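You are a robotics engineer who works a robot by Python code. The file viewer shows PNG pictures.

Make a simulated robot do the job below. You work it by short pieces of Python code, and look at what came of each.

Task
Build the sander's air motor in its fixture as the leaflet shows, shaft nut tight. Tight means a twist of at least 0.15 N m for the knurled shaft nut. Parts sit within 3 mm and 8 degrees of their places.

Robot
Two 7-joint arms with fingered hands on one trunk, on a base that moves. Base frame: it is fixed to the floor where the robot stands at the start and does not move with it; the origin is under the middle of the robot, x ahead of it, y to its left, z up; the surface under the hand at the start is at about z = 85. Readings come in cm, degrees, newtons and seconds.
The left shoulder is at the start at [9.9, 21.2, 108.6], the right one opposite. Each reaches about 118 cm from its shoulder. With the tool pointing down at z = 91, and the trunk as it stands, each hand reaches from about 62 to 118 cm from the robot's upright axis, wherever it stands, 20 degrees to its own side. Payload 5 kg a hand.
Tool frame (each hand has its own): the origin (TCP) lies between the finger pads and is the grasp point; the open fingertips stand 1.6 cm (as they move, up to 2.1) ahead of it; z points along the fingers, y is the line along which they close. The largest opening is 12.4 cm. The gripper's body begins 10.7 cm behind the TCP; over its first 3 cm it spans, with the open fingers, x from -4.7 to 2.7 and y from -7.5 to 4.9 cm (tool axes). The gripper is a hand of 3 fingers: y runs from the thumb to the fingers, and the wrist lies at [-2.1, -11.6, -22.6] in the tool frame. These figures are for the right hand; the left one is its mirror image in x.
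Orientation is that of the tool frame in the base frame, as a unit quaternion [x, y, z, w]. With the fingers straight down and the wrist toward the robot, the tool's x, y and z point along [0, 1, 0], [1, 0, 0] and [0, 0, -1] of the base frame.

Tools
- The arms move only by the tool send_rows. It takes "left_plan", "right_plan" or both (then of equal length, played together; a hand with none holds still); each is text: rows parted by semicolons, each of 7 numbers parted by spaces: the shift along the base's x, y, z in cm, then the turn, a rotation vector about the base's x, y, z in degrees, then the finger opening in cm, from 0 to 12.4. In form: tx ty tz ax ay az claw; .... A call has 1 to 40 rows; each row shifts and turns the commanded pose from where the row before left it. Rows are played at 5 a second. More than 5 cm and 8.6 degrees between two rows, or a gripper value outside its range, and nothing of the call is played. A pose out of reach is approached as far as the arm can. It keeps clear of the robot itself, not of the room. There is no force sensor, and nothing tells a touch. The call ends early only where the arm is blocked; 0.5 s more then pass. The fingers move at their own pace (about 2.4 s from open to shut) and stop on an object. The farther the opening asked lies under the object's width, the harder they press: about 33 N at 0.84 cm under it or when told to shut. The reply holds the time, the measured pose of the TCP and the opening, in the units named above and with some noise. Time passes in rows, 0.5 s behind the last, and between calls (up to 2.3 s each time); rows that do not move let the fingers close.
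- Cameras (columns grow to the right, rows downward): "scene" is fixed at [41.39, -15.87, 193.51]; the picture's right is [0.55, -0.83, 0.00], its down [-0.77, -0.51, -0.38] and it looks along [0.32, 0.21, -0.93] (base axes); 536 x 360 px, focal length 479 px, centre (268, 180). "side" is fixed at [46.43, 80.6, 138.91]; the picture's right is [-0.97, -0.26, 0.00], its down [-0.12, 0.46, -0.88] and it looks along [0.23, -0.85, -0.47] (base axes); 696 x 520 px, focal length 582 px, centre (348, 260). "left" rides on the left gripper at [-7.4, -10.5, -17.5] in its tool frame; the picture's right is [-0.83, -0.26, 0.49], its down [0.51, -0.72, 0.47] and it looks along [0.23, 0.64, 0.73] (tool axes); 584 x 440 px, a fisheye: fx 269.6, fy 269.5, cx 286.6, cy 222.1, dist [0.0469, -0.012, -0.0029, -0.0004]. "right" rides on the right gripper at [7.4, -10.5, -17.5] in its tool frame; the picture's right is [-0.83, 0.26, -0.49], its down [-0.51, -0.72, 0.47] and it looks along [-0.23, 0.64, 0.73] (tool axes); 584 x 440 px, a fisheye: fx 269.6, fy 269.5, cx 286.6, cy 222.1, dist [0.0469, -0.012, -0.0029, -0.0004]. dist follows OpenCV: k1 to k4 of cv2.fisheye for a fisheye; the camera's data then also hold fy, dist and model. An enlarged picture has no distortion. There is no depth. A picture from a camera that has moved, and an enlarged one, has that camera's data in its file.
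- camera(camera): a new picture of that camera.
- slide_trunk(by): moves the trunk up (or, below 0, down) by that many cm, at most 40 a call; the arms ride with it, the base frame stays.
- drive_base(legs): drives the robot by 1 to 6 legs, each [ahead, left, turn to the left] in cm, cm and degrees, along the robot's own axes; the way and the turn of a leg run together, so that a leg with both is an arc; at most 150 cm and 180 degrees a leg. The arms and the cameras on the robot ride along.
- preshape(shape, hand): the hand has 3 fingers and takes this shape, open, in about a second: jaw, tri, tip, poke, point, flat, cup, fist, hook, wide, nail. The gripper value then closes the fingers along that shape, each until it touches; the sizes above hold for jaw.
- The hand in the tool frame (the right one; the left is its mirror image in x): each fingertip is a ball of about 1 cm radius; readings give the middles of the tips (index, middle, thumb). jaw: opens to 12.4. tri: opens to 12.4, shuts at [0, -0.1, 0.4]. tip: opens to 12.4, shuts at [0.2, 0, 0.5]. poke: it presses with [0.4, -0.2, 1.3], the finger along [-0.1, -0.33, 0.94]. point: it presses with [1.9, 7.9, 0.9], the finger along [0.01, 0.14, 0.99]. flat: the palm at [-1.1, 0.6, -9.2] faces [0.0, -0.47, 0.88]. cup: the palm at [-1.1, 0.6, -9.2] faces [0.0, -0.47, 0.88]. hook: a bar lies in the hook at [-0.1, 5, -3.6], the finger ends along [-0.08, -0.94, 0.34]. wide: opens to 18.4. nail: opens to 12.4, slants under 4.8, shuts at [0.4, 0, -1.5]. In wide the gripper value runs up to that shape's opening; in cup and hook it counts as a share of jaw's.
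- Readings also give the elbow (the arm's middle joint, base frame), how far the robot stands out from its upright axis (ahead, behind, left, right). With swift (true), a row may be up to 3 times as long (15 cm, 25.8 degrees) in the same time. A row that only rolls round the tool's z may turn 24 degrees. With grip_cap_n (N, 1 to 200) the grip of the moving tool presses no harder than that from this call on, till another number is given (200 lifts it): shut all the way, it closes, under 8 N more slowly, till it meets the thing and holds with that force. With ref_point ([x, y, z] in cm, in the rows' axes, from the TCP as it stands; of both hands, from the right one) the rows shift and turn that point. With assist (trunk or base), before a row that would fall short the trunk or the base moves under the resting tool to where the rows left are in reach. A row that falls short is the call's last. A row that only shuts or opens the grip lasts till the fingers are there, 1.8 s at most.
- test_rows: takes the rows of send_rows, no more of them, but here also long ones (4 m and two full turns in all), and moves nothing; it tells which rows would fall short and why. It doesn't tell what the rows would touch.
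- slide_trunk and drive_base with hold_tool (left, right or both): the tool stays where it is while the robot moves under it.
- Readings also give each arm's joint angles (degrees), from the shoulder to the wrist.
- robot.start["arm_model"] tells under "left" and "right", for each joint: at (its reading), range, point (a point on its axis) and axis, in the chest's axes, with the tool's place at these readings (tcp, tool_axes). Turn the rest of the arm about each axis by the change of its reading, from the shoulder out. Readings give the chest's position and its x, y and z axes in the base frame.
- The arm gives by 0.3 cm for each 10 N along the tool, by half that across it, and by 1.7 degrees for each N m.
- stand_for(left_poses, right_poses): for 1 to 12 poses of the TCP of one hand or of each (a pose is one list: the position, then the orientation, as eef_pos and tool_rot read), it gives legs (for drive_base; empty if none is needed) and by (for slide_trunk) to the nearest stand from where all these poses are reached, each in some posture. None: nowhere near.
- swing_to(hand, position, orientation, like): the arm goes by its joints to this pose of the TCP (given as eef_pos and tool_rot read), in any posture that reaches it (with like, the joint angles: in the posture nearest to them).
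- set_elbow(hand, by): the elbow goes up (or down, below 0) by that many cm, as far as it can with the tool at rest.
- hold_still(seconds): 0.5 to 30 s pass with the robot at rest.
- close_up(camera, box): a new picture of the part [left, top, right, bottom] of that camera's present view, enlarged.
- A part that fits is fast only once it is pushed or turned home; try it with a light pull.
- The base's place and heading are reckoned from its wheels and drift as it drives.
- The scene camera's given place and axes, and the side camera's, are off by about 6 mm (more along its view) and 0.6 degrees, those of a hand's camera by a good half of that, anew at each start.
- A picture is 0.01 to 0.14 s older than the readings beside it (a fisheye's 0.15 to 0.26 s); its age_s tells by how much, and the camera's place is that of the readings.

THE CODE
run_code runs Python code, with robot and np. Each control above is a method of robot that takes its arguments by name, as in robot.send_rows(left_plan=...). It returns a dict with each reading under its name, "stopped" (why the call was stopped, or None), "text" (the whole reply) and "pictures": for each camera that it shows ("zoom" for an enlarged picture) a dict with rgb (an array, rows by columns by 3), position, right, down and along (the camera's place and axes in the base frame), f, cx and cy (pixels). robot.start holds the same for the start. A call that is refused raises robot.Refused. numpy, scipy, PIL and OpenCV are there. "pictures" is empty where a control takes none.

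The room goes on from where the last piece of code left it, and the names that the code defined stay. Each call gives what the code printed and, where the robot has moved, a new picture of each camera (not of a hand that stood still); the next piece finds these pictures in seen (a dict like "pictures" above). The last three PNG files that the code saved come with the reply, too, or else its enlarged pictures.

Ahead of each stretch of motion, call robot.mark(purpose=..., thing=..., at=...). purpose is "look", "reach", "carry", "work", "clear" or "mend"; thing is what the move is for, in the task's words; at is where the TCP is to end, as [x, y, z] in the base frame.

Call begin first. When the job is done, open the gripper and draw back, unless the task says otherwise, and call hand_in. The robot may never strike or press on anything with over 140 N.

Request:
begin()

```text
The code runs in /workdir/runs/start0.
t: 0.0
left_eef_pos: [63.7, 27.45, 117.32]
left_tool_rot: [0.708, 0.707, 0.0, -0.001]
left_gripper_width: 12.35
left_shape: jaw
left_fingertips: [[-0.88, 7.1, 0.37], [1.55, 7.17, 0.55], [0.03, -7.22, 0.21]]
left_joint angles: [120.3, 53.5, -36.5, 118.6, 75.4, -115.2, 50.2]
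left_elbow: [40.23, 58.36, 108.16]
right_eef_pos: [62.83, -15.24, 112.09]
right_tool_rot: [0.707, 0.708, 0.0, 0.0]
right_gripper_width: 12.35
right_shape: jaw
right_fingertips: [[0.88, 7.1, 0.37], [-1.65, 7.18, 0.5], [-0.04, -7.25, 0.23]]
right_joint angles: [121.9, 44.4, -46.3, 125.1, -108.0, 115.0, -114.4]
right_elbow: [46.01, -52.83, 108.53]
trunk travel left (down, up): [-27.5, 28.8]
robot x, y, heading: [0.06, 0.16, -0.3]
stands out: [73.3, 29.7, 68.0, 62.1]
chest position: [8.29, 0.05, 109.76]
chest axes: [[0.8074, 0.0, -0.59], [0.0, 1.0, 0.0], [0.59, 0.0, 0.8074]]
at 0 s; pictures: scene, right, left, side
```

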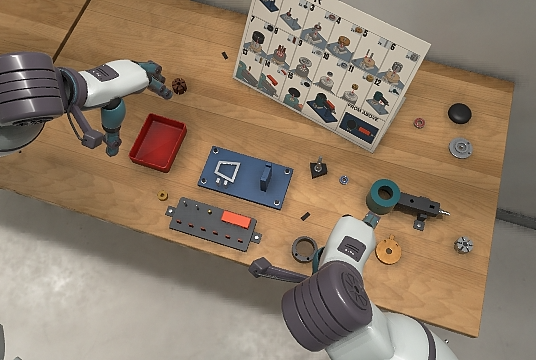

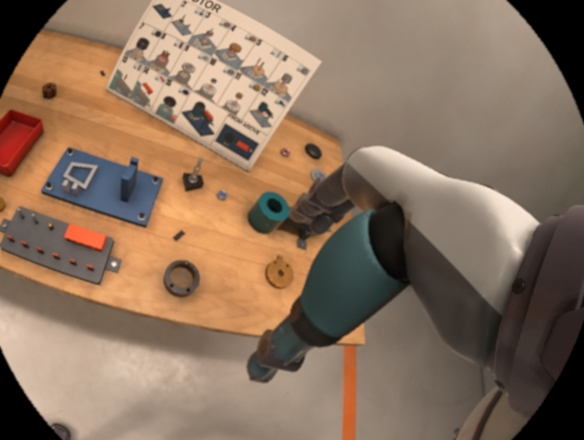

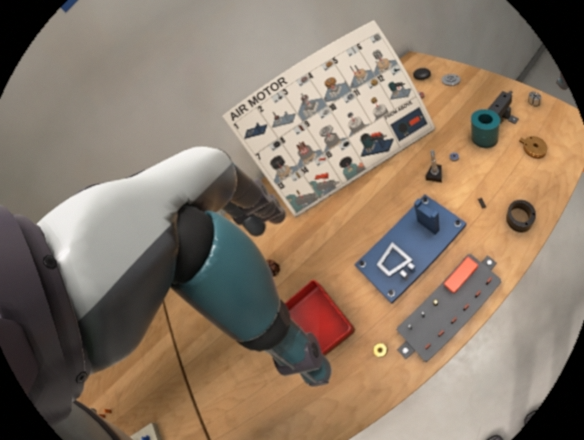

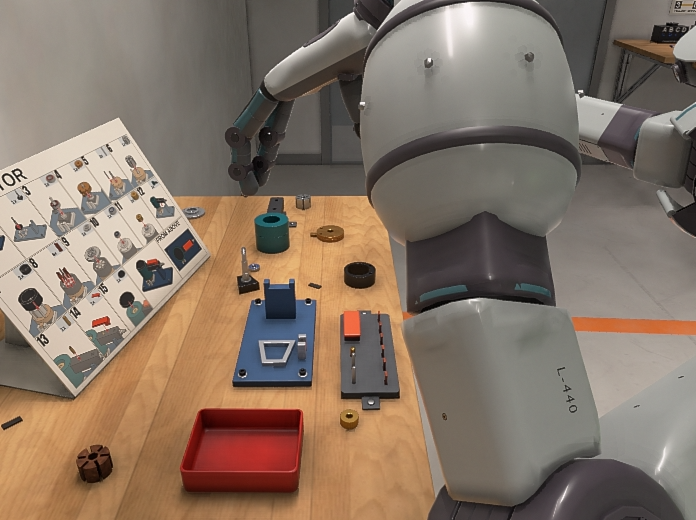

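```python
from PIL import Image
import os
print(os.getcwd())
print(robot.start.keys())
def save(p,name,scale=1):
    im=Image.fromarray(p['rgb'].astype(np.uint8))
    if scale!=1: im=im.resize((int(im.width*scale),int(im.height*scale)),Image.LANCZOS)
    im.save(name)
r=robot.close_up(camera='scene',box=[230,0,440,160])
print(r.keys(), r['text'])
p=r['pictures']['zoom']
print({k:(v.shape if k=='rgb' else v) for k,v in p.items()})
r=robot.close_up(camera='left',box=[215,15,445,220])
r=robot.close_up(camera='right',box=[100,0,330,175])
```

```text
/workdir/runs/start0
dict_keys(['stopped', 'text', 't', 'left_eef_pos', 'left_tool_rot', 'left_gripper_width', 'left_shape', 'left_fingertips', 'left_joint angles', 'left_elbow', 'right_eef_pos', 'right_tool_rot', 'right_gripper_width', 'right_shape', 'right_fingertips', 'right_joint angles', 'right_elbow', 'trunk travel left (down, up)', 'robot x, y, heading', 'stands out', 'chest position', 'chest axes', 'pictures', 'arm_model'])
dict_keys(['stopped', 'text', '2.25 times; it has an f, cx and cy of its own', 'pictures']) 2.25 times; it has an f, cx and cy of its own
{'position': array([ 41.39, -15.87, 193.51]), 'right': array([ 0.551 , -0.8345,  0.    ]), 'down': array([-0.7727, -0.5101, -0.3777]), 'along': array([ 0.3152,  0.2081, -0.9259]), 'f': 1078.3, 'cx': 117.2, 'cy': 405.0, 'age_s': 0.085, 'rgb': (360, 536, 3)}
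at 0 s; pictures: 002_zoom.png, 003_zoom.png, 004_zoom.png
```

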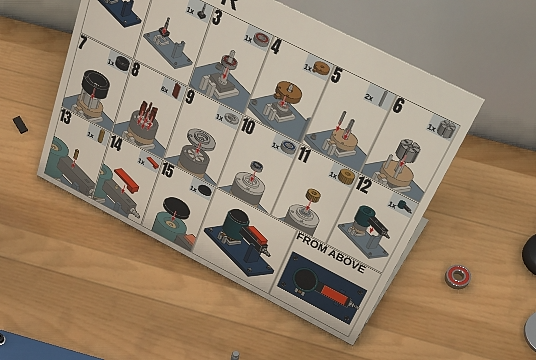

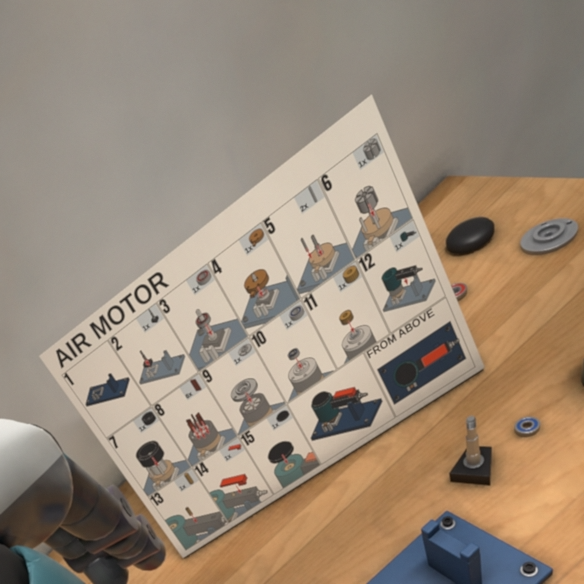

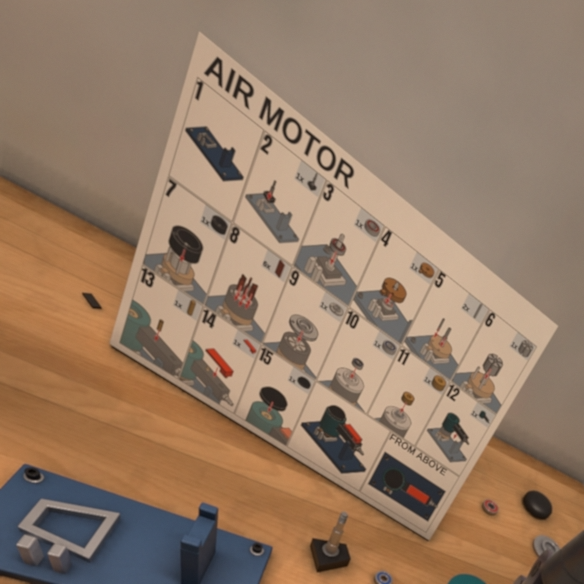

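```python
import cv2
def cu(cam,box):
    r=robot.close_up(camera=cam,box=list(box))
    return r['pictures']['zoom']
def montage(ims,cols,name,scale=1):
    h=max(i.shape[0] for i in ims); w=max(i.shape[1] for i in ims)
    rows=(len(ims)+cols-1)//cols
    M=np.zeros((rows*h,cols*w,3),np.uint8)
    for k,i in enumerate(ims):
        M[(k//cols)*h:(k//cols)*h+i.shape[0],(k%cols)*w:(k%cols)*w+i.shape[1]]=i
    im=Image.fromarray(M)
    if scale!=1: im=im.resize((int(im.width*scale),int(im.height*scale)),Image.LANCZOS)
    im.save(name)
boxes=[[240,0,330,60],[300,10,390,70],[350,25,440,85],[225,40,315,100],[290,55,380,115],[330,90,420,150]]
Z=[cu('scene',b) for b in boxes]
print([(z['f'],z['rgb'].shape) for z in Z])
montage([z['rgb'] for z in Z[:2]],1,'a.png',1.8)
montage([z['rgb'] for z in Z[2:4]],1,'b.png',1.8)
montage([z['rgb'] for z in Z[4:6]],1,'c.png',1.8)
```

```text
[(2854.2, (360, 536, 3)), (2854.2, (360, 536, 3)), (2854.2, (360, 536, 3)), (2854.2, (360, 536, 3)), (2854.2, (360, 536, 3)), (2854.2, (360, 536, 3))]
at 0 s; pictures: a.png, b.png, c.png
```

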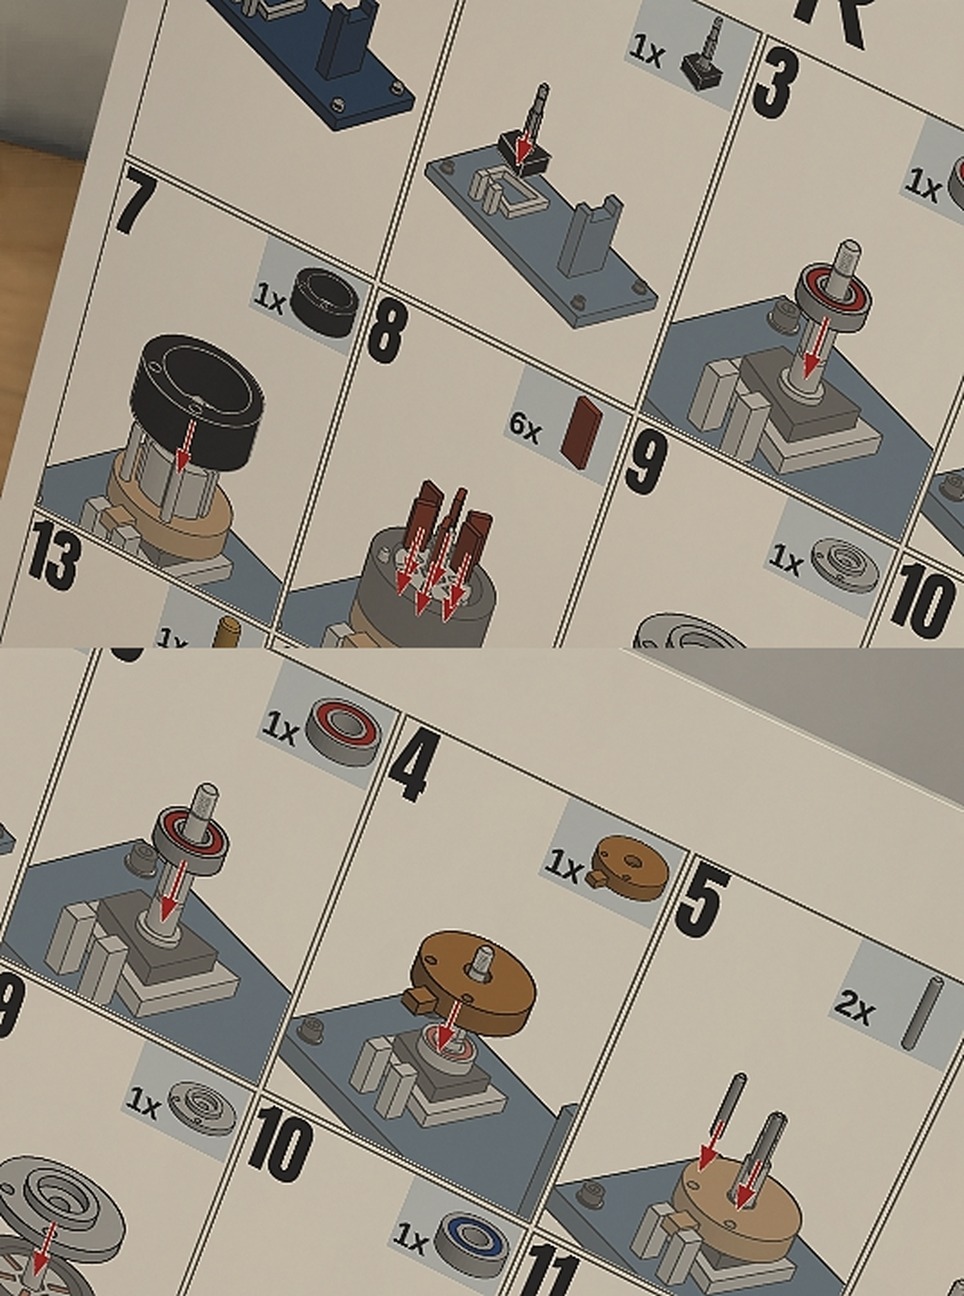

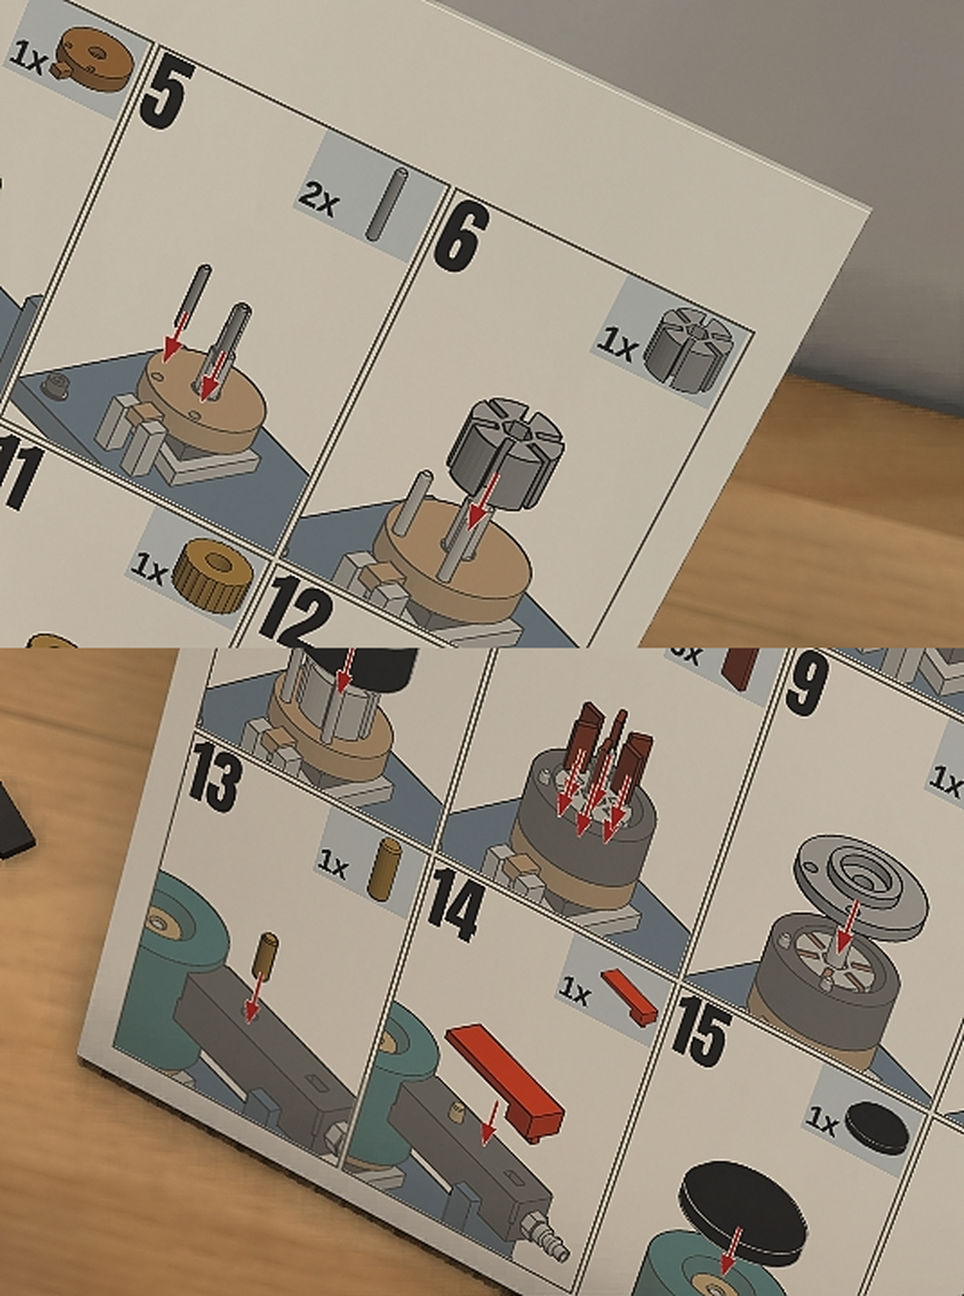

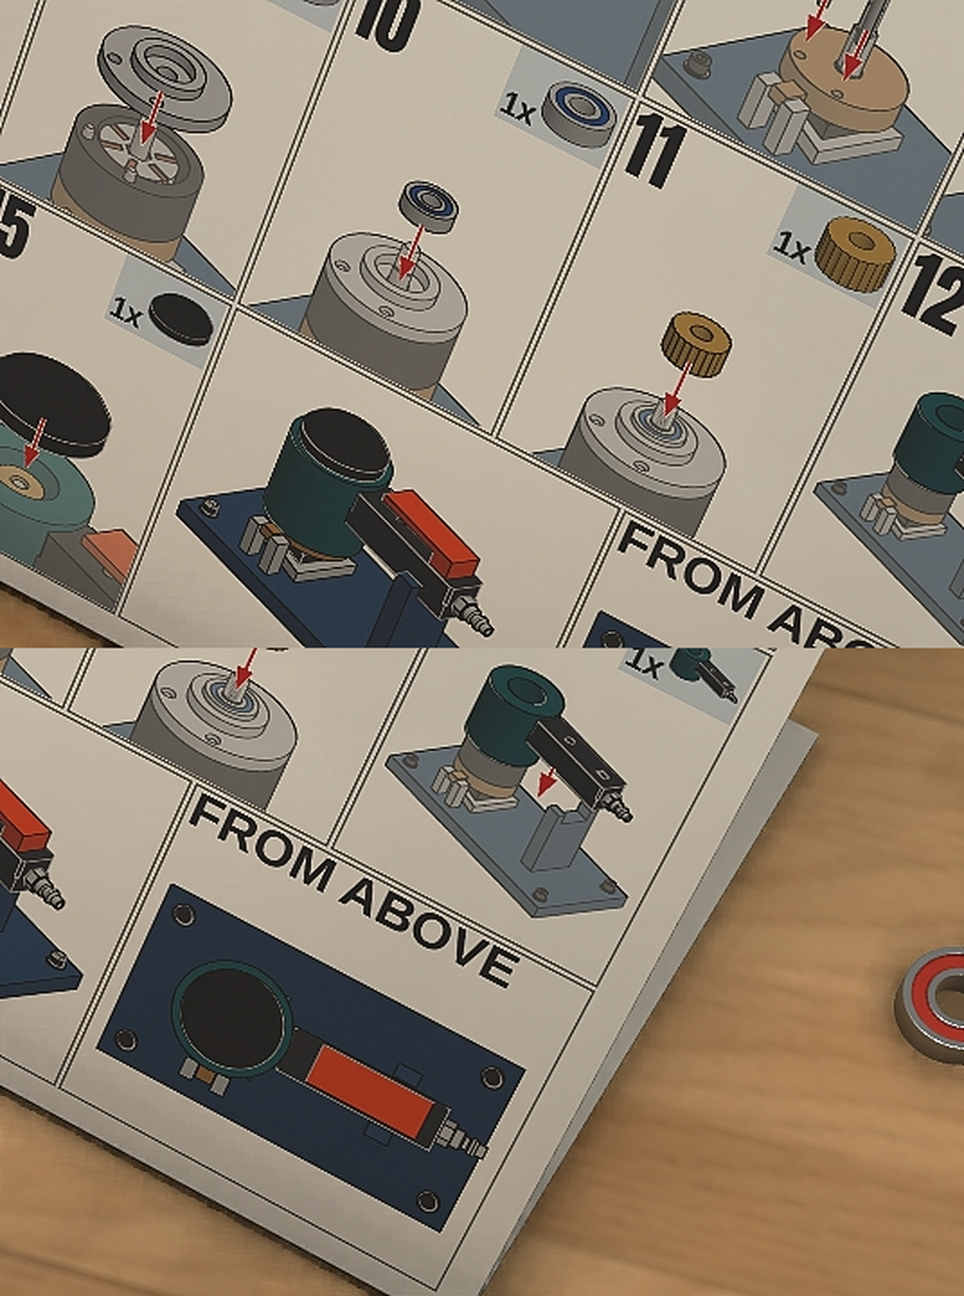

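```python
boxes=[[190,140,280,200],[230,155,320,215],[155,185,245,245],[190,195,280,255],[285,145,375,205],[355,170,455,237]]
Z=[cu('scene',b) for b in boxes]
montage([z['rgb'] for z in Z[:2]],1,'a.png',1.8)
montage([z['rgb'] for z in Z[2:4]],1,'b.png',1.8)
montage([z['rgb'] for z in Z[4:6]],1,'c.png',1.8)
```

```text
at 0 s; pictures: a.png, b.png, c.png
```

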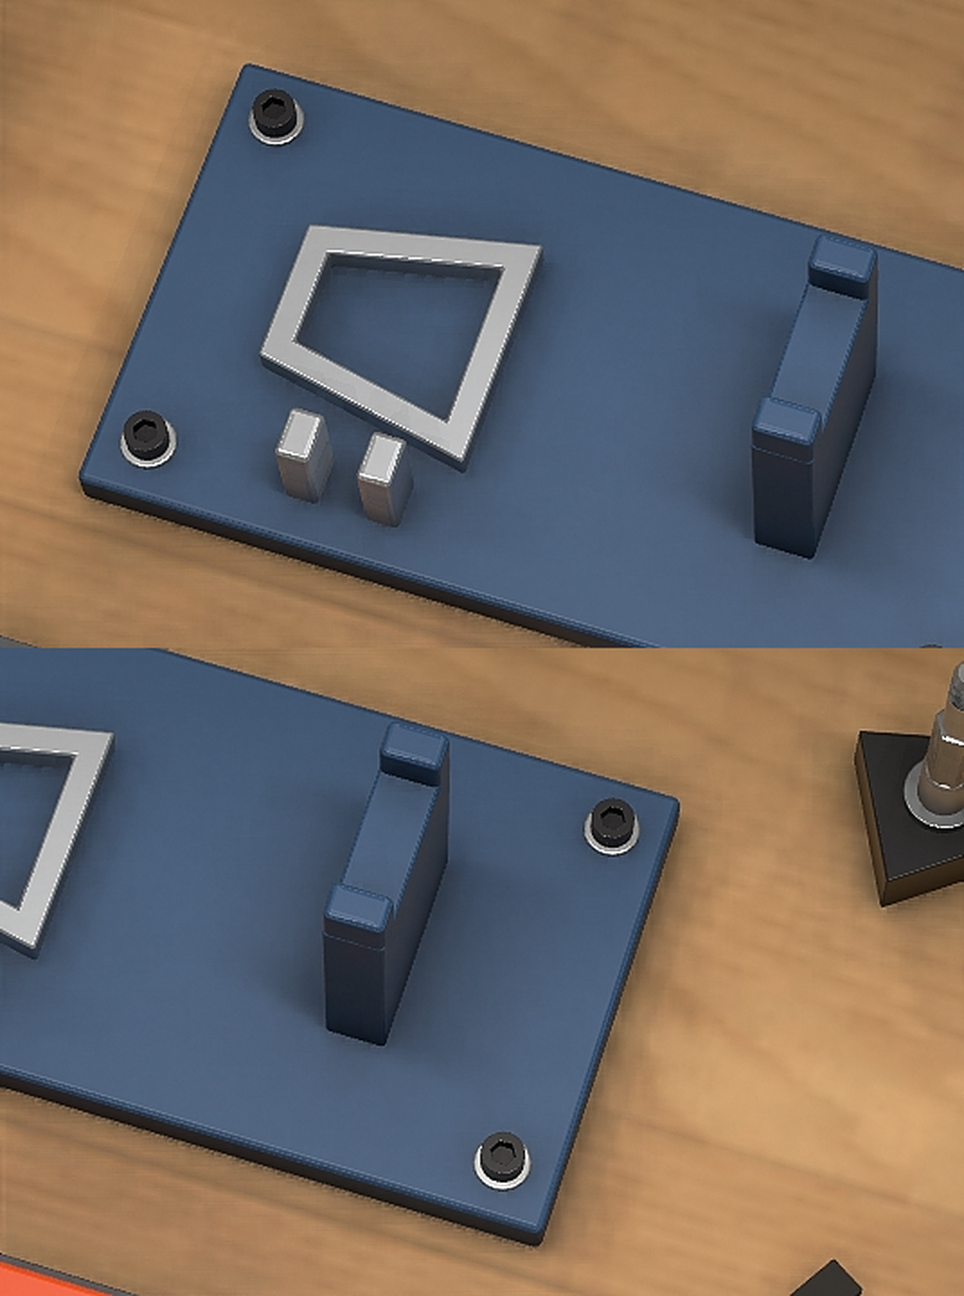

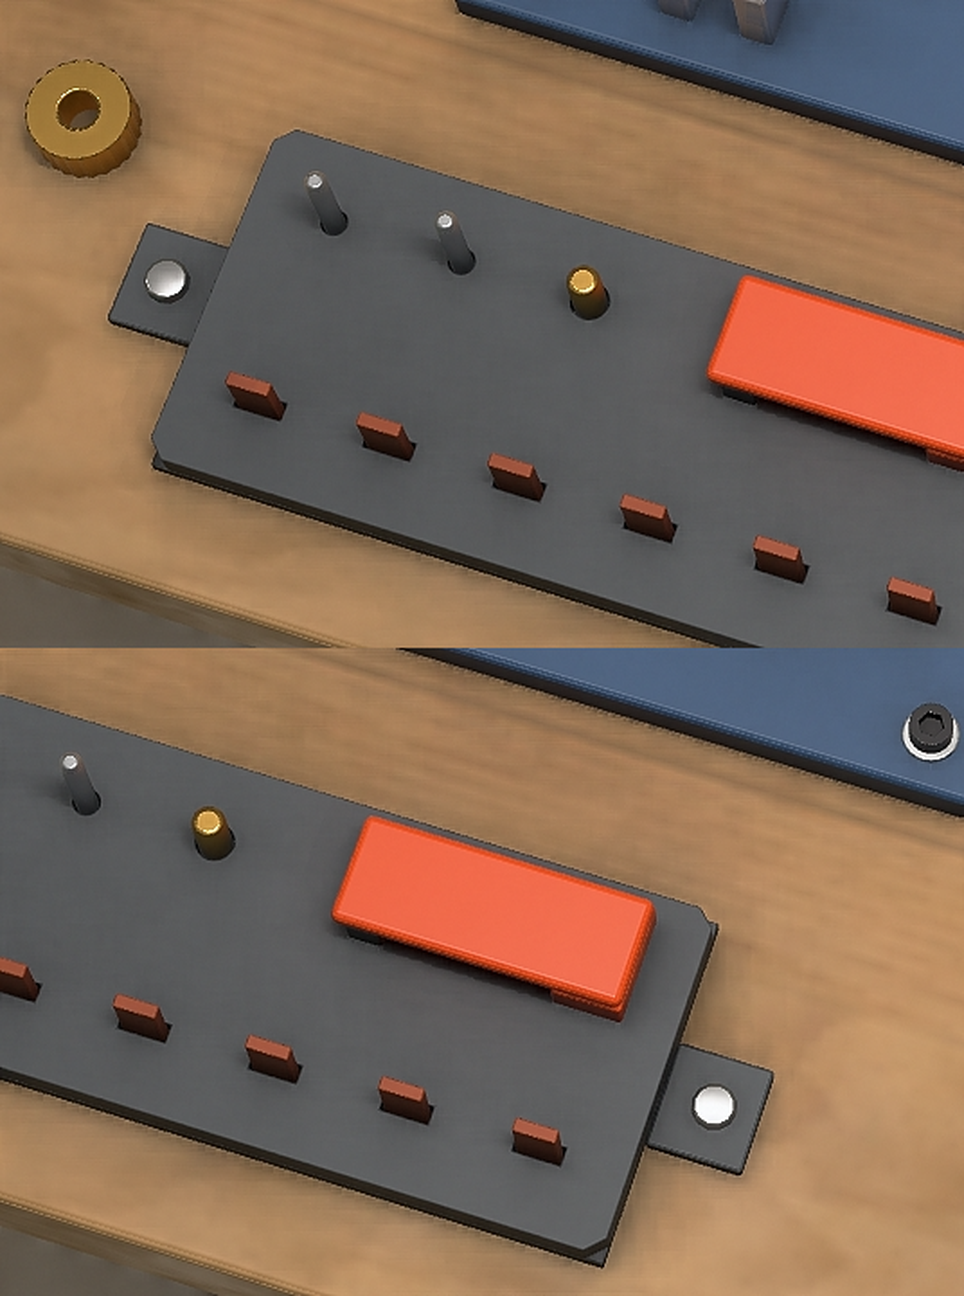

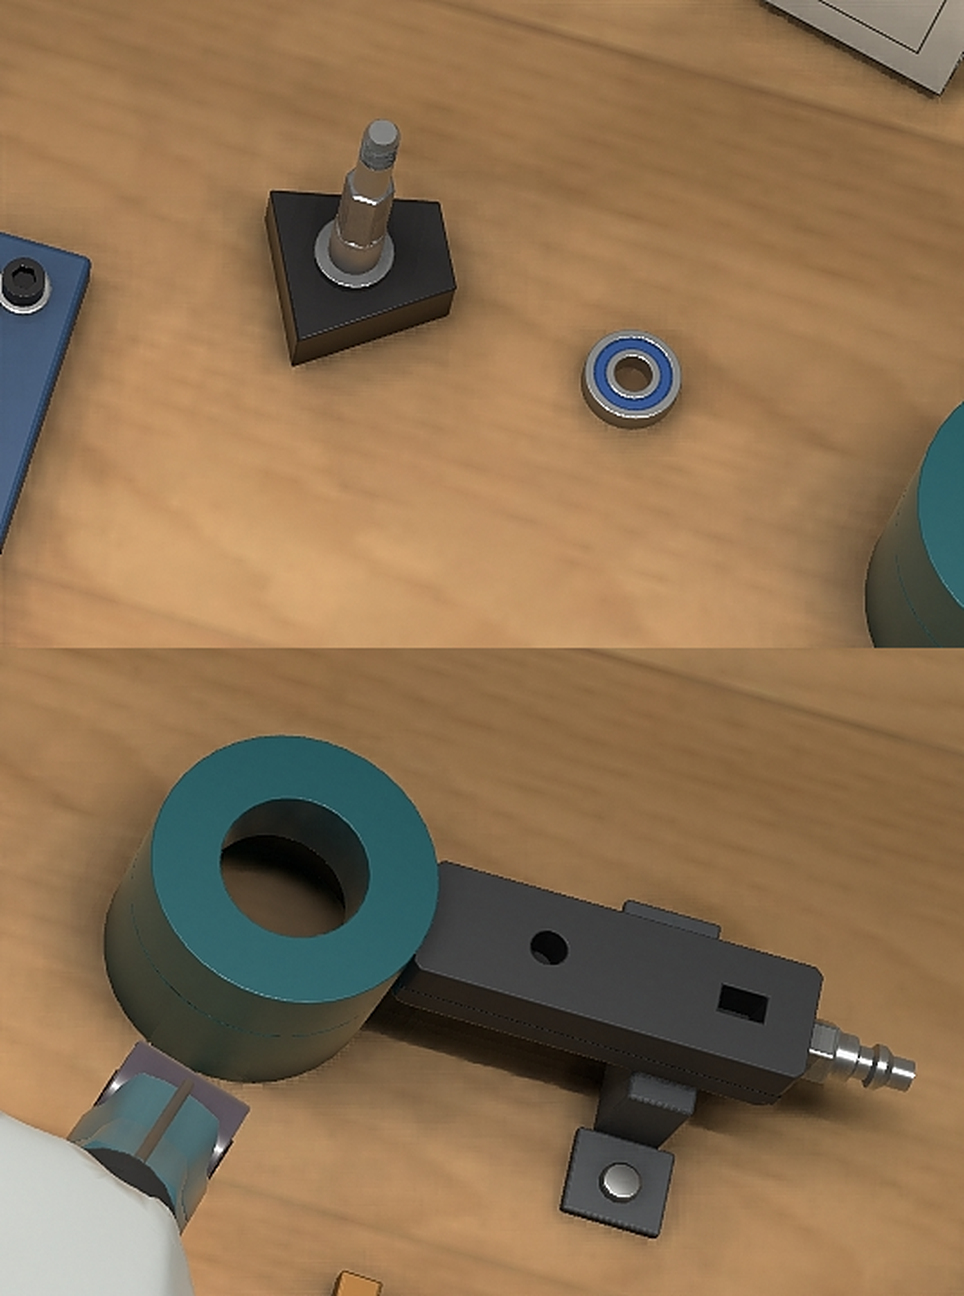

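```python
boxes=[[400,98,490,158],[365,220,485,270],[270,205,360,265],[150,45,240,105]]
Z=[cu('scene',b) for b in boxes]
montage([z['rgb'] for z in Z[:2]],1,'a.png',1.8)
montage([z['rgb'] for z in Z[2:4]],1,'b.png',1.8)
Z=[cu('side',b) for b in [[220,270,336,390],[320,300,436,435]]]
montage([z['rgb'] for z in Z],1,'c.png',1.4)
```

```text
at 0 s; pictures: a.png, b.png, c.png
```

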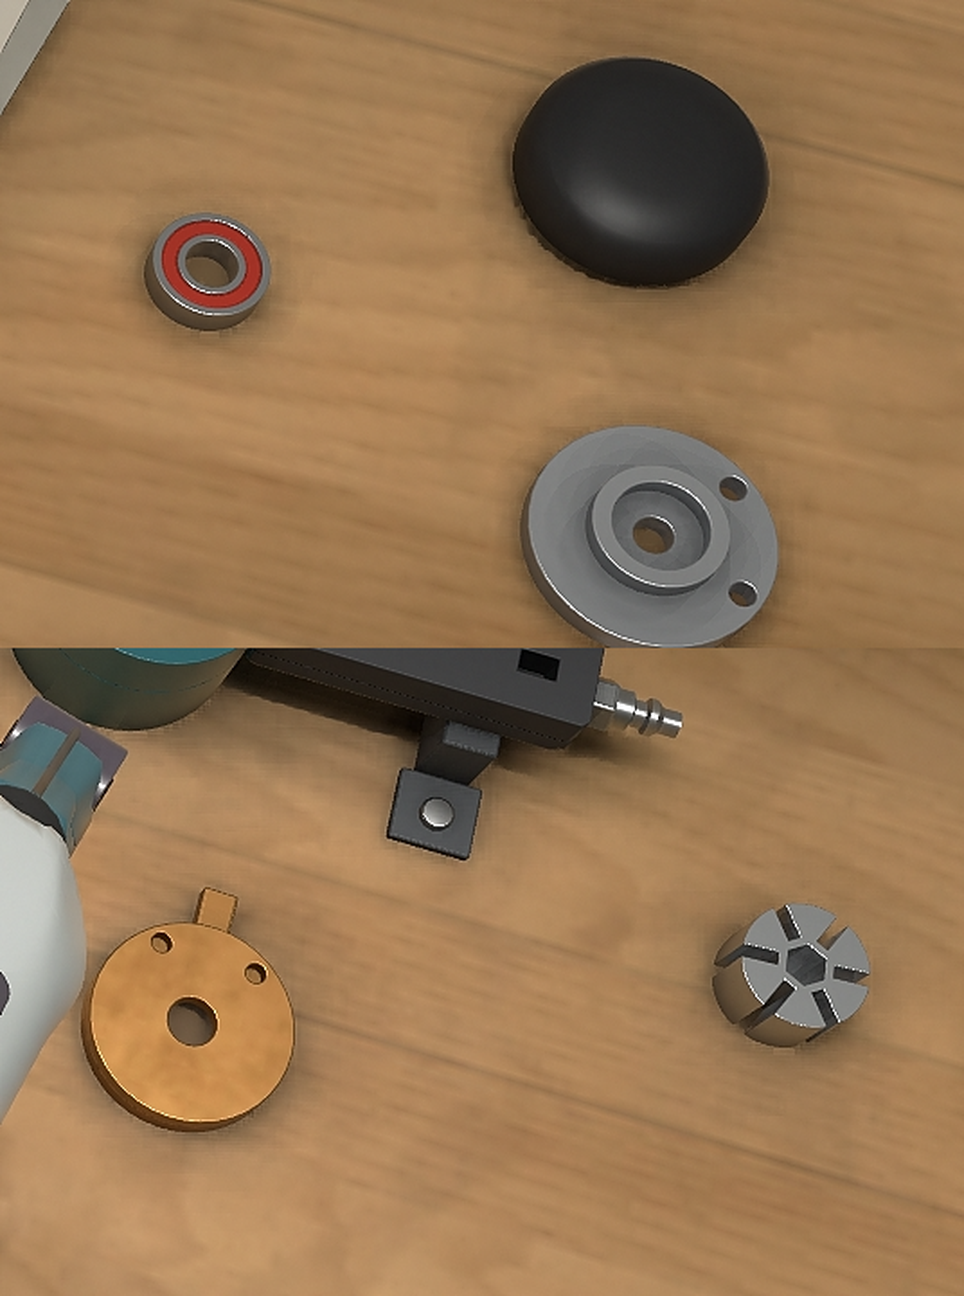

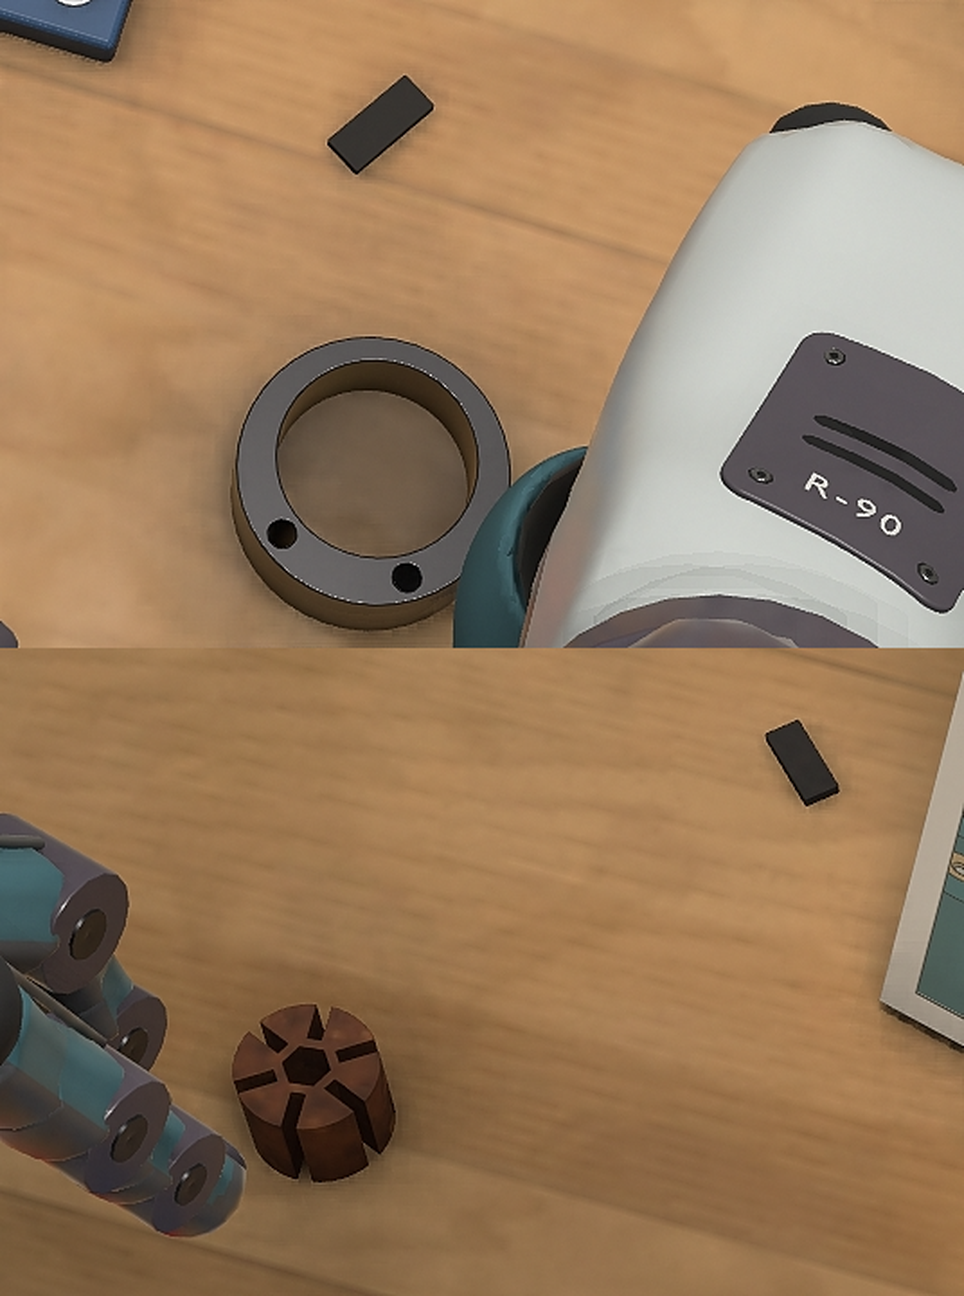

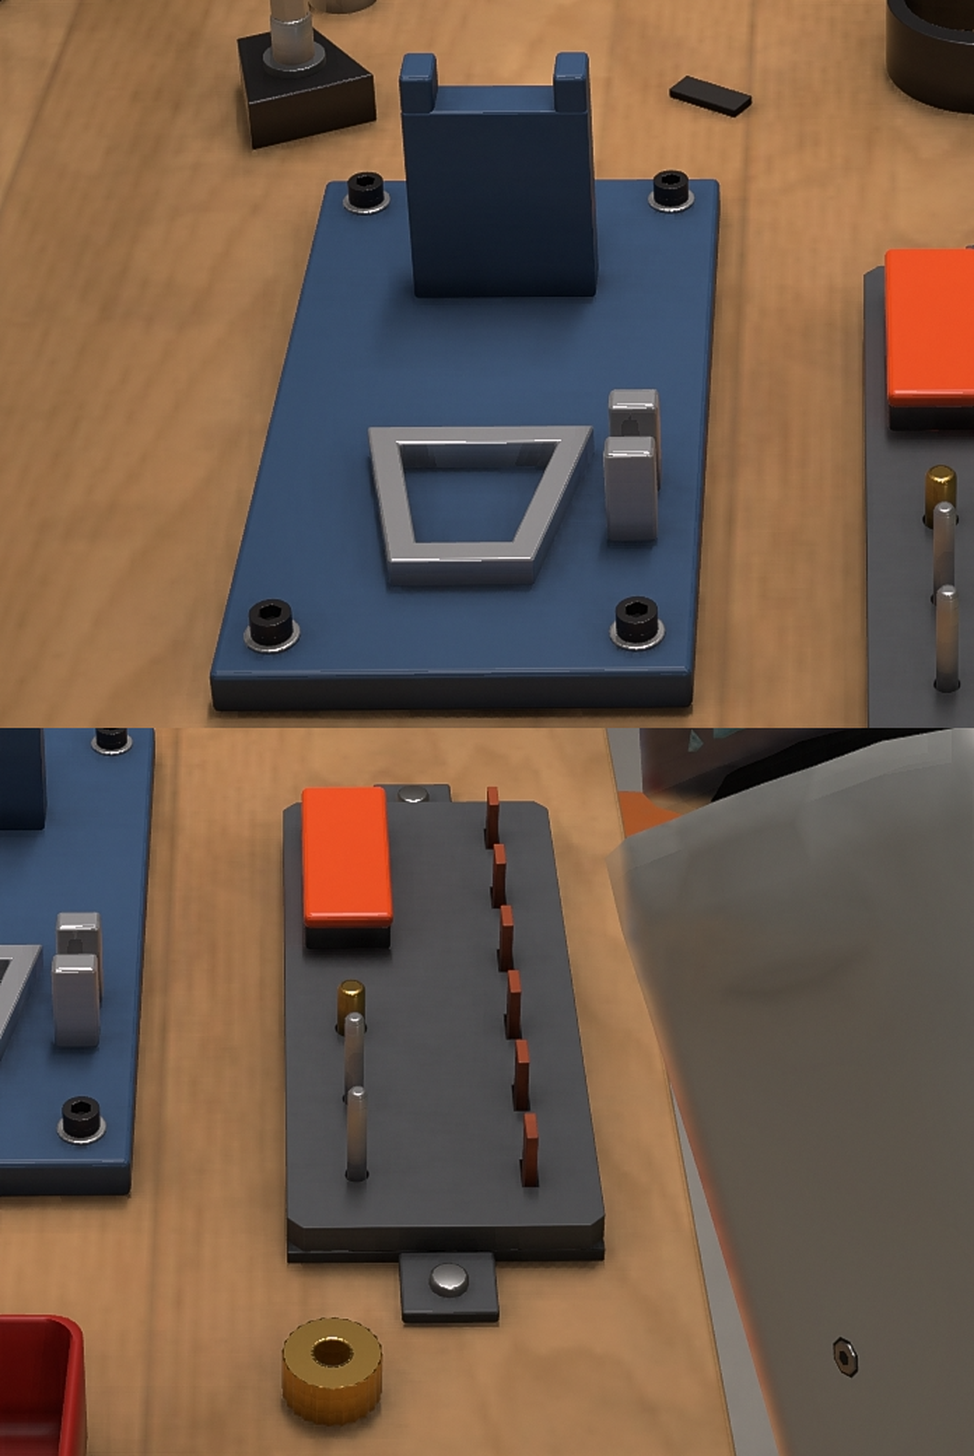

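```python
lib = r'''
import numpy as np, cv2, pickle
from PIL import Image, ImageDraw
from scipy.spatial.transform import Rotation as Rot
from scipy.optimize import least_squares
from scipy import ndimage
np.set_printoptions(precision=3,suppress=True,linewidth=160)
def camR(p):
    R=np.array([p['right'],p['down'],p['along']],float).T
    u,s,vt=np.linalg.svd(R); return u@vt
def proj_c(p,Xc):
    Xc=np.atleast_2d(Xc)
    if p.get('dist') is not None and len(p.get('dist')):
        r=np.hypot(Xc[:,0],Xc[:,1]); th=np.arctan2(r,Xc[:,2]); k=p['dist']
        td=th*(1+k[0]*th**2+k[1]*th**4+k[2]*th**6+k[3]*th**8)
        s=td/np.maximum(r,1e-9)
        return np.c_[p['f']*Xc[:,0]*s+p['cx'],p.get('fy',p['f'])*Xc[:,1]*s+p['cy']]
    return np.c_[p['f']*Xc[:,0]/Xc[:,2]+p['cx'],p['f']*Xc[:,1]/Xc[:,2]+p['cy']]
def ray_c(p,uv):
    uv=np.atleast_2d(np.array(uv,float))
    x=(uv[:,0]-p['cx'])/p['f']; y=(uv[:,1]-p['cy'])/p.get('fy',p['f'])
    if p.get('dist') is not None and len(p.get('dist')):
        td=np.hypot(x,y); th=td.copy(); k=p['dist']
        for i in range(20): th=td/(1+k[0]*th**2+k[1]*th**4+k[2]*th**6+k[3]*th**8)
        s=np.sin(th)/np.maximum(td,1e-9)
        d=np.c_[x*s,y*s,np.cos(th)]
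    else: d=np.c_[x,y,np.ones_like(x)]
    return d/np.linalg.norm(d,axis=1)[:,None]
'''
open('lib0.py','w').write(lib); exec(lib)
S0=robot.start
for k,p in S0['pictures'].items():
    print(k,{a:(b.shape if a=='rgb' else b) for a,b in p.items()})
print(S0['arm_model'])
z=cu('right',[40,140,140,215]); print({a:(b.shape if a=='rgb' else b) for a,b in z.items()})
Z=[cu('side',b) for b in [[180,180,296,267],[270,180,386,267],[220,230,336,317],[290,220,406,307]]]
montage([z['rgb'] for z in Z[:2]],1,'a.png',1.4)
montage([z['rgb'] for z in Z[2:]],1,'b.png',1.4)
```

```text
scene {'position': array([ 41.39, -15.87, 193.51]), 'right': array([ 0.551, -0.835,  0.   ]), 'down': array([-0.773, -0.51 , -0.378]), 'along': array([ 0.315,  0.208, -0.926]), 'f': 479.3, 'cx': 268.0, 'cy': 180.0, 'age_s': 0.085, 'rgb': (360, 536, 3)}
right {'position': array([ 52.26,  -7.87, 129.36]), 'right': array([ 0.26 , -0.83 ,  0.493]), 'down': array([-0.722, -0.506, -0.472]), 'along': array([ 0.642, -0.233, -0.731]), 'f': 269.6, 'cx': 286.6, 'cy': 222.1, 'fy': 269.5, 'dist': array([ 0.047, -0.012, -0.003, -0.   ]), 'model': 'fisheye', 'age_s': 0.242, 'rgb': (440, 584, 3)}
left {'position': array([ 53.02,  20.14, 134.79]), 'right': array([-0.262, -0.831, -0.491]), 'down': array([-0.721,  0.507, -0.472]), 'along': array([ 0.641,  0.231, -0.732]), 'f': 269.6, 'cx': 286.6, 'cy': 222.1, 'fy': 269.5, 'dist': array([ 0.047, -0.012, -0.003, -0.   ]), 'model': 'fisheye', 'age_s': 0.174, 'rgb': (440, 584, 3)}
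side {'position': array([ 46.43,  80.6 , 138.91]), 'right': array([-0.967, -0.257,  0.   ]), 'down': array([-0.122,  0.458, -0.881]), 'along': array([ 0.226, -0.851, -0.474]), 'f': 582.4, 'cx': 348.0, 'cy': 260.0, 'age_s': 0.108, 'rgb': (520, 696, 3)}
{'left': {'at': [120.28, 53.53, -36.5, 118.65, 75.38, -115.17, 50.25], 'range': [[-66.0, 170.0], [-23.0, 147.0], [-147.0, 147.0], [2.0, 144.0], [-164.0, 164.0], [-115.0, 115.0], [-172.0, 172.0]], 'point': [[2.0, 12.79, 0.0], [2.0, 21.17, 0.0], [9.37, 32.71, 4.3], [26.58, 58.38, 17.69], [24.83, 50.47, 29.82], [17.65, 29.58, 50.16], [22.91, 29.58, 48.56]], 'axis': [[0.0, -1.0, 0.0], [-0.5042, 0.0, 0.8636], [-0.5133, -0.8042, -0.2997], [0.8582, -0.4778, -0.1877], [0.2392, 0.6958, -0.6772], [-0.2228, -0.6395, -0.7358], [-0.9571, 0.0, 0.2898]], 'slides': [False, False, False, False, False, False, False], 'tcp': [40.3, 27.44, 38.78], 'tool_axes': [[-0.0001, 1.0, -0.0001], [0.8075, 0.0001, 0.5899], [0.5899, -0.0001, -0.8075]]}, 'right': {'at': [121.86, 44.38, -46.31, 125.13, -108.0, 115.0, -114.45], 'range': [[-66.0, 170.0], [-23.0, 147.0], [-147.0, 147.0], [2.0, 144.0], [-164.0, 164.0], [-115.0, 115.0], [-172.0, 172.0]], 'point': [[2.0, -12.8, 0.0], [2.0, -21.17, 0.0], [10.71, -31.21, 5.41], [31.28, -52.77, 21.11], [29.01, -42.1, 30.78], [20.11, -17.32, 45.22], [25.38, -17.32, 43.64]], 'axis': [[0.0, -1.0, 0.0], [0.5278, 0.0, -0.8494], [0.6071, -0.6994, 0.3773], [-0.792, -0.4937, 0.3592], [-0.2962, 0.8252, 0.481], [-0.263, 0.4136, -0.8716], [0.9573, -0.0001, -0.2889]], 'slides': [False, False, False, False, False, False, False], 'tcp': [42.78, -15.19, 33.87], 'tool_axes': [[0.0, 1.0, -0.0003], [0.8069, 0.0001, 0.5907], [0.5907, -0.0002, -0.8069]]}}
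{'position': array([ 52.26,  -7.87, 129.36]), 'right': array([ 0.26 , -0.83 ,  0.493]), 'down': array([-0.722, -0.506, -0.472]), 'along': array([ 0.642, -0.233, -0.731]), 'f': 842.4, 'cx': 1085.7, 'cy': 484.9, 'age_s': 0.242, 'rgb': (584, 584, 3)}
at 0 s; pictures: a.png, b.png
```

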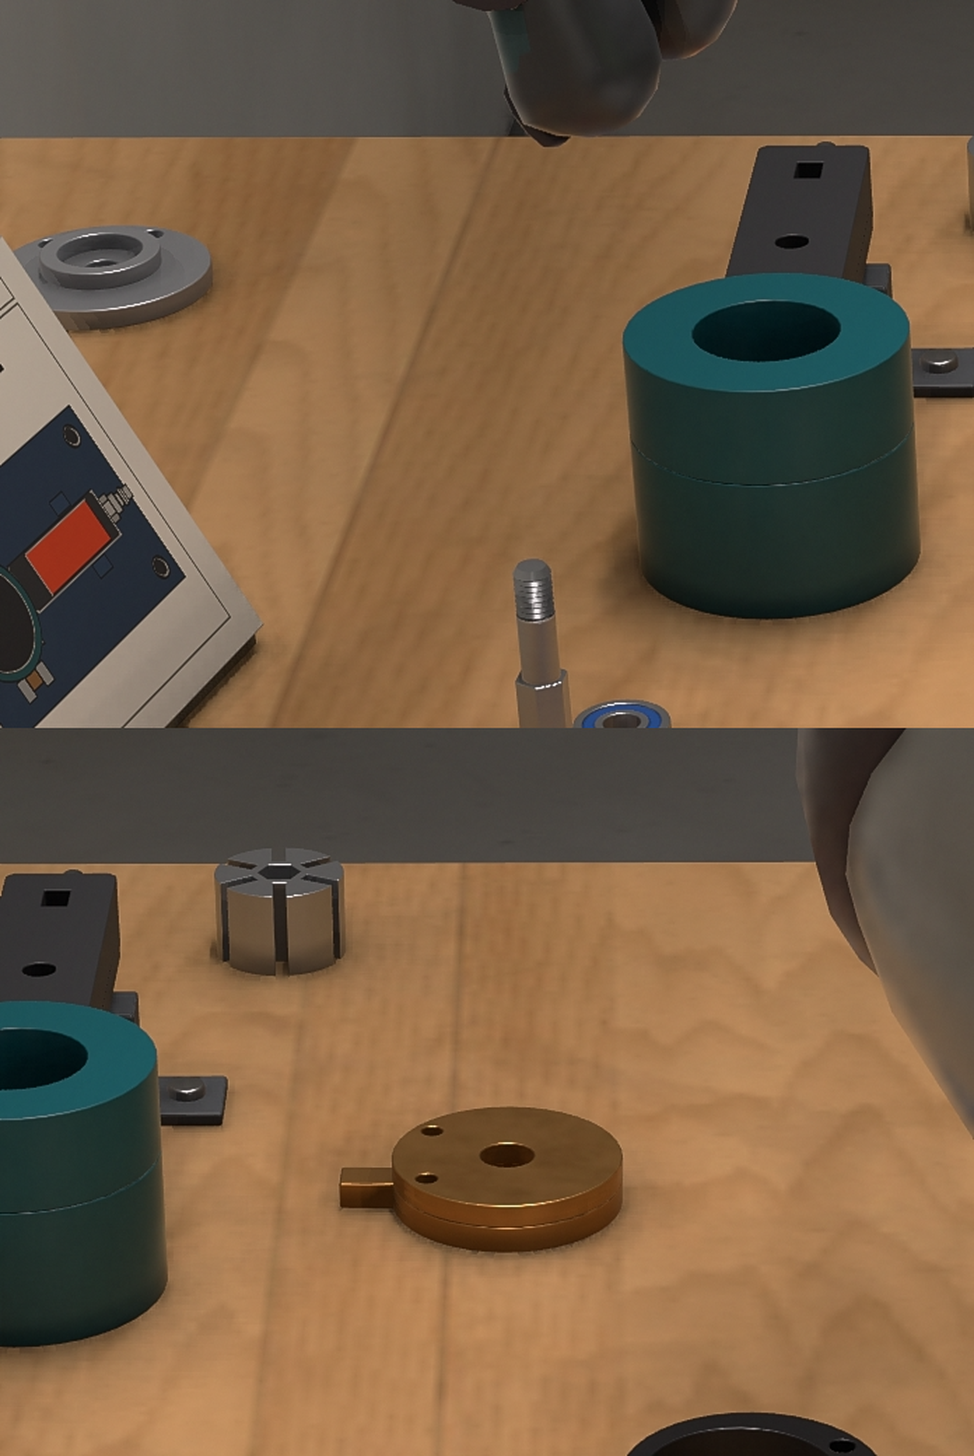

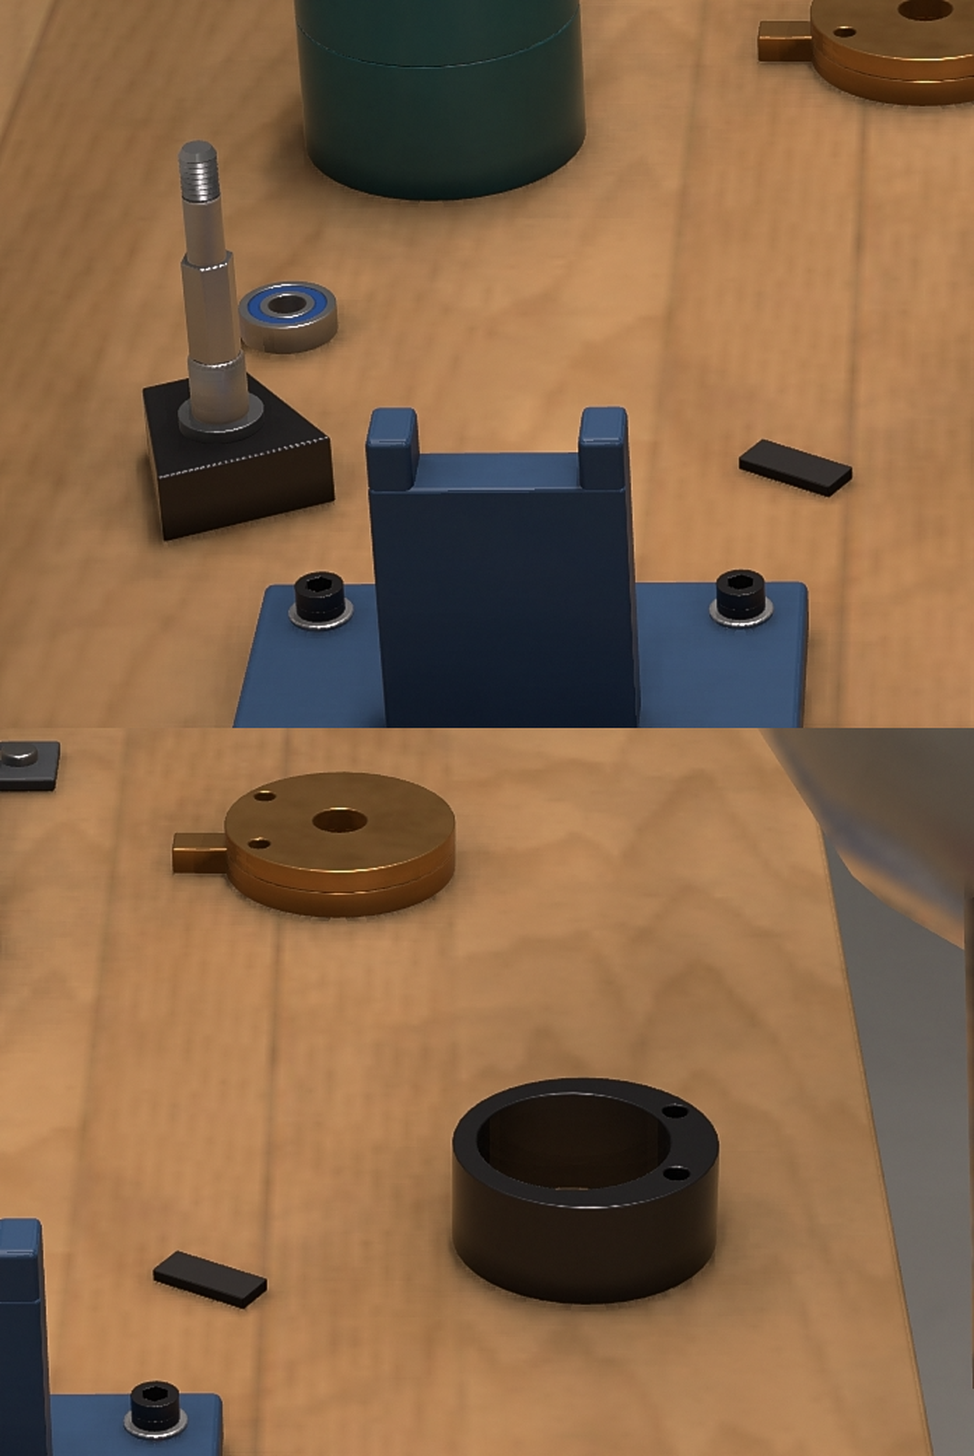

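```python
import time
def mosaic(cam,x0,y0,x1,y1,s=6):
    p0=S0['pictures'][cam]; H,W=p0['rgb'].shape[:2]
    bw,bh=W/s,H/s
    M=np.zeros((H*s,W*s,3),np.uint8); F=p0['f']*s
    info=[]
    for yy in np.arange(y0,y1,bh-4):
        for xx in np.arange(x0,x1,bw-4):
            xa=min(xx,W-bw); ya=min(yy,H-bh)
            z=cu(cam,[float(xa),float(ya),float(xa+bw),float(ya+bh)])
            k=F/z['f']
            A=np.array([[k,0,p0['cx']*s-k*z['cx']+0.5*k-0.5],[0,k,p0['cy']*s-k*z['cy']+0.5*k-0.5]])
            w=cv2.warpAffine(z['rgb'],A,(W*s,H*s),flags=cv2.INTER_CUBIC)
            m=np.zeros(z['rgb'].shape[:2],np.uint8); m[3:-3,3:-3]=1
            m=cv2.warpAffine(m,A,(W*s,H*s),flags=cv2.INTER_NEAREST)>0
            M[m]=w[m]; info.append((z['f'],z['cx'],z['cy']))
    q=dict(p0); q['rgb']=M; q['f']=F; q['cx']=p0['cx']*s; q['cy']=p0['cy']*s; q['cam']=cam
    return q,info
t=time.time()
MS,i1=mosaic('scene',120,60,500,290)
print(time.time()-t,i1[:3])
MD,i2=mosaic('side',60,180,420,500)
print(time.time()-t,i2[:3])
pickle.dump((MS,MD),open('mos0.pkl','wb'))
Image.fromarray(MS['rgb'][360:1800,720:3100]).resize((1190,720),Image.LANCZOS).save('a.png')
```

```text
57.017910957336426 [(2875.5, 888.1, 720.0), (2873.4, 375.9, 719.6), (2875.5, -136.1, 720.0)]
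111.71889233589172 [(3492.9, 1727.5, 479.8), (3492.9, 1055.7, 479.8), (3492.9, 384.0, 479.8)]
at 0 s; pictures: a.png
```

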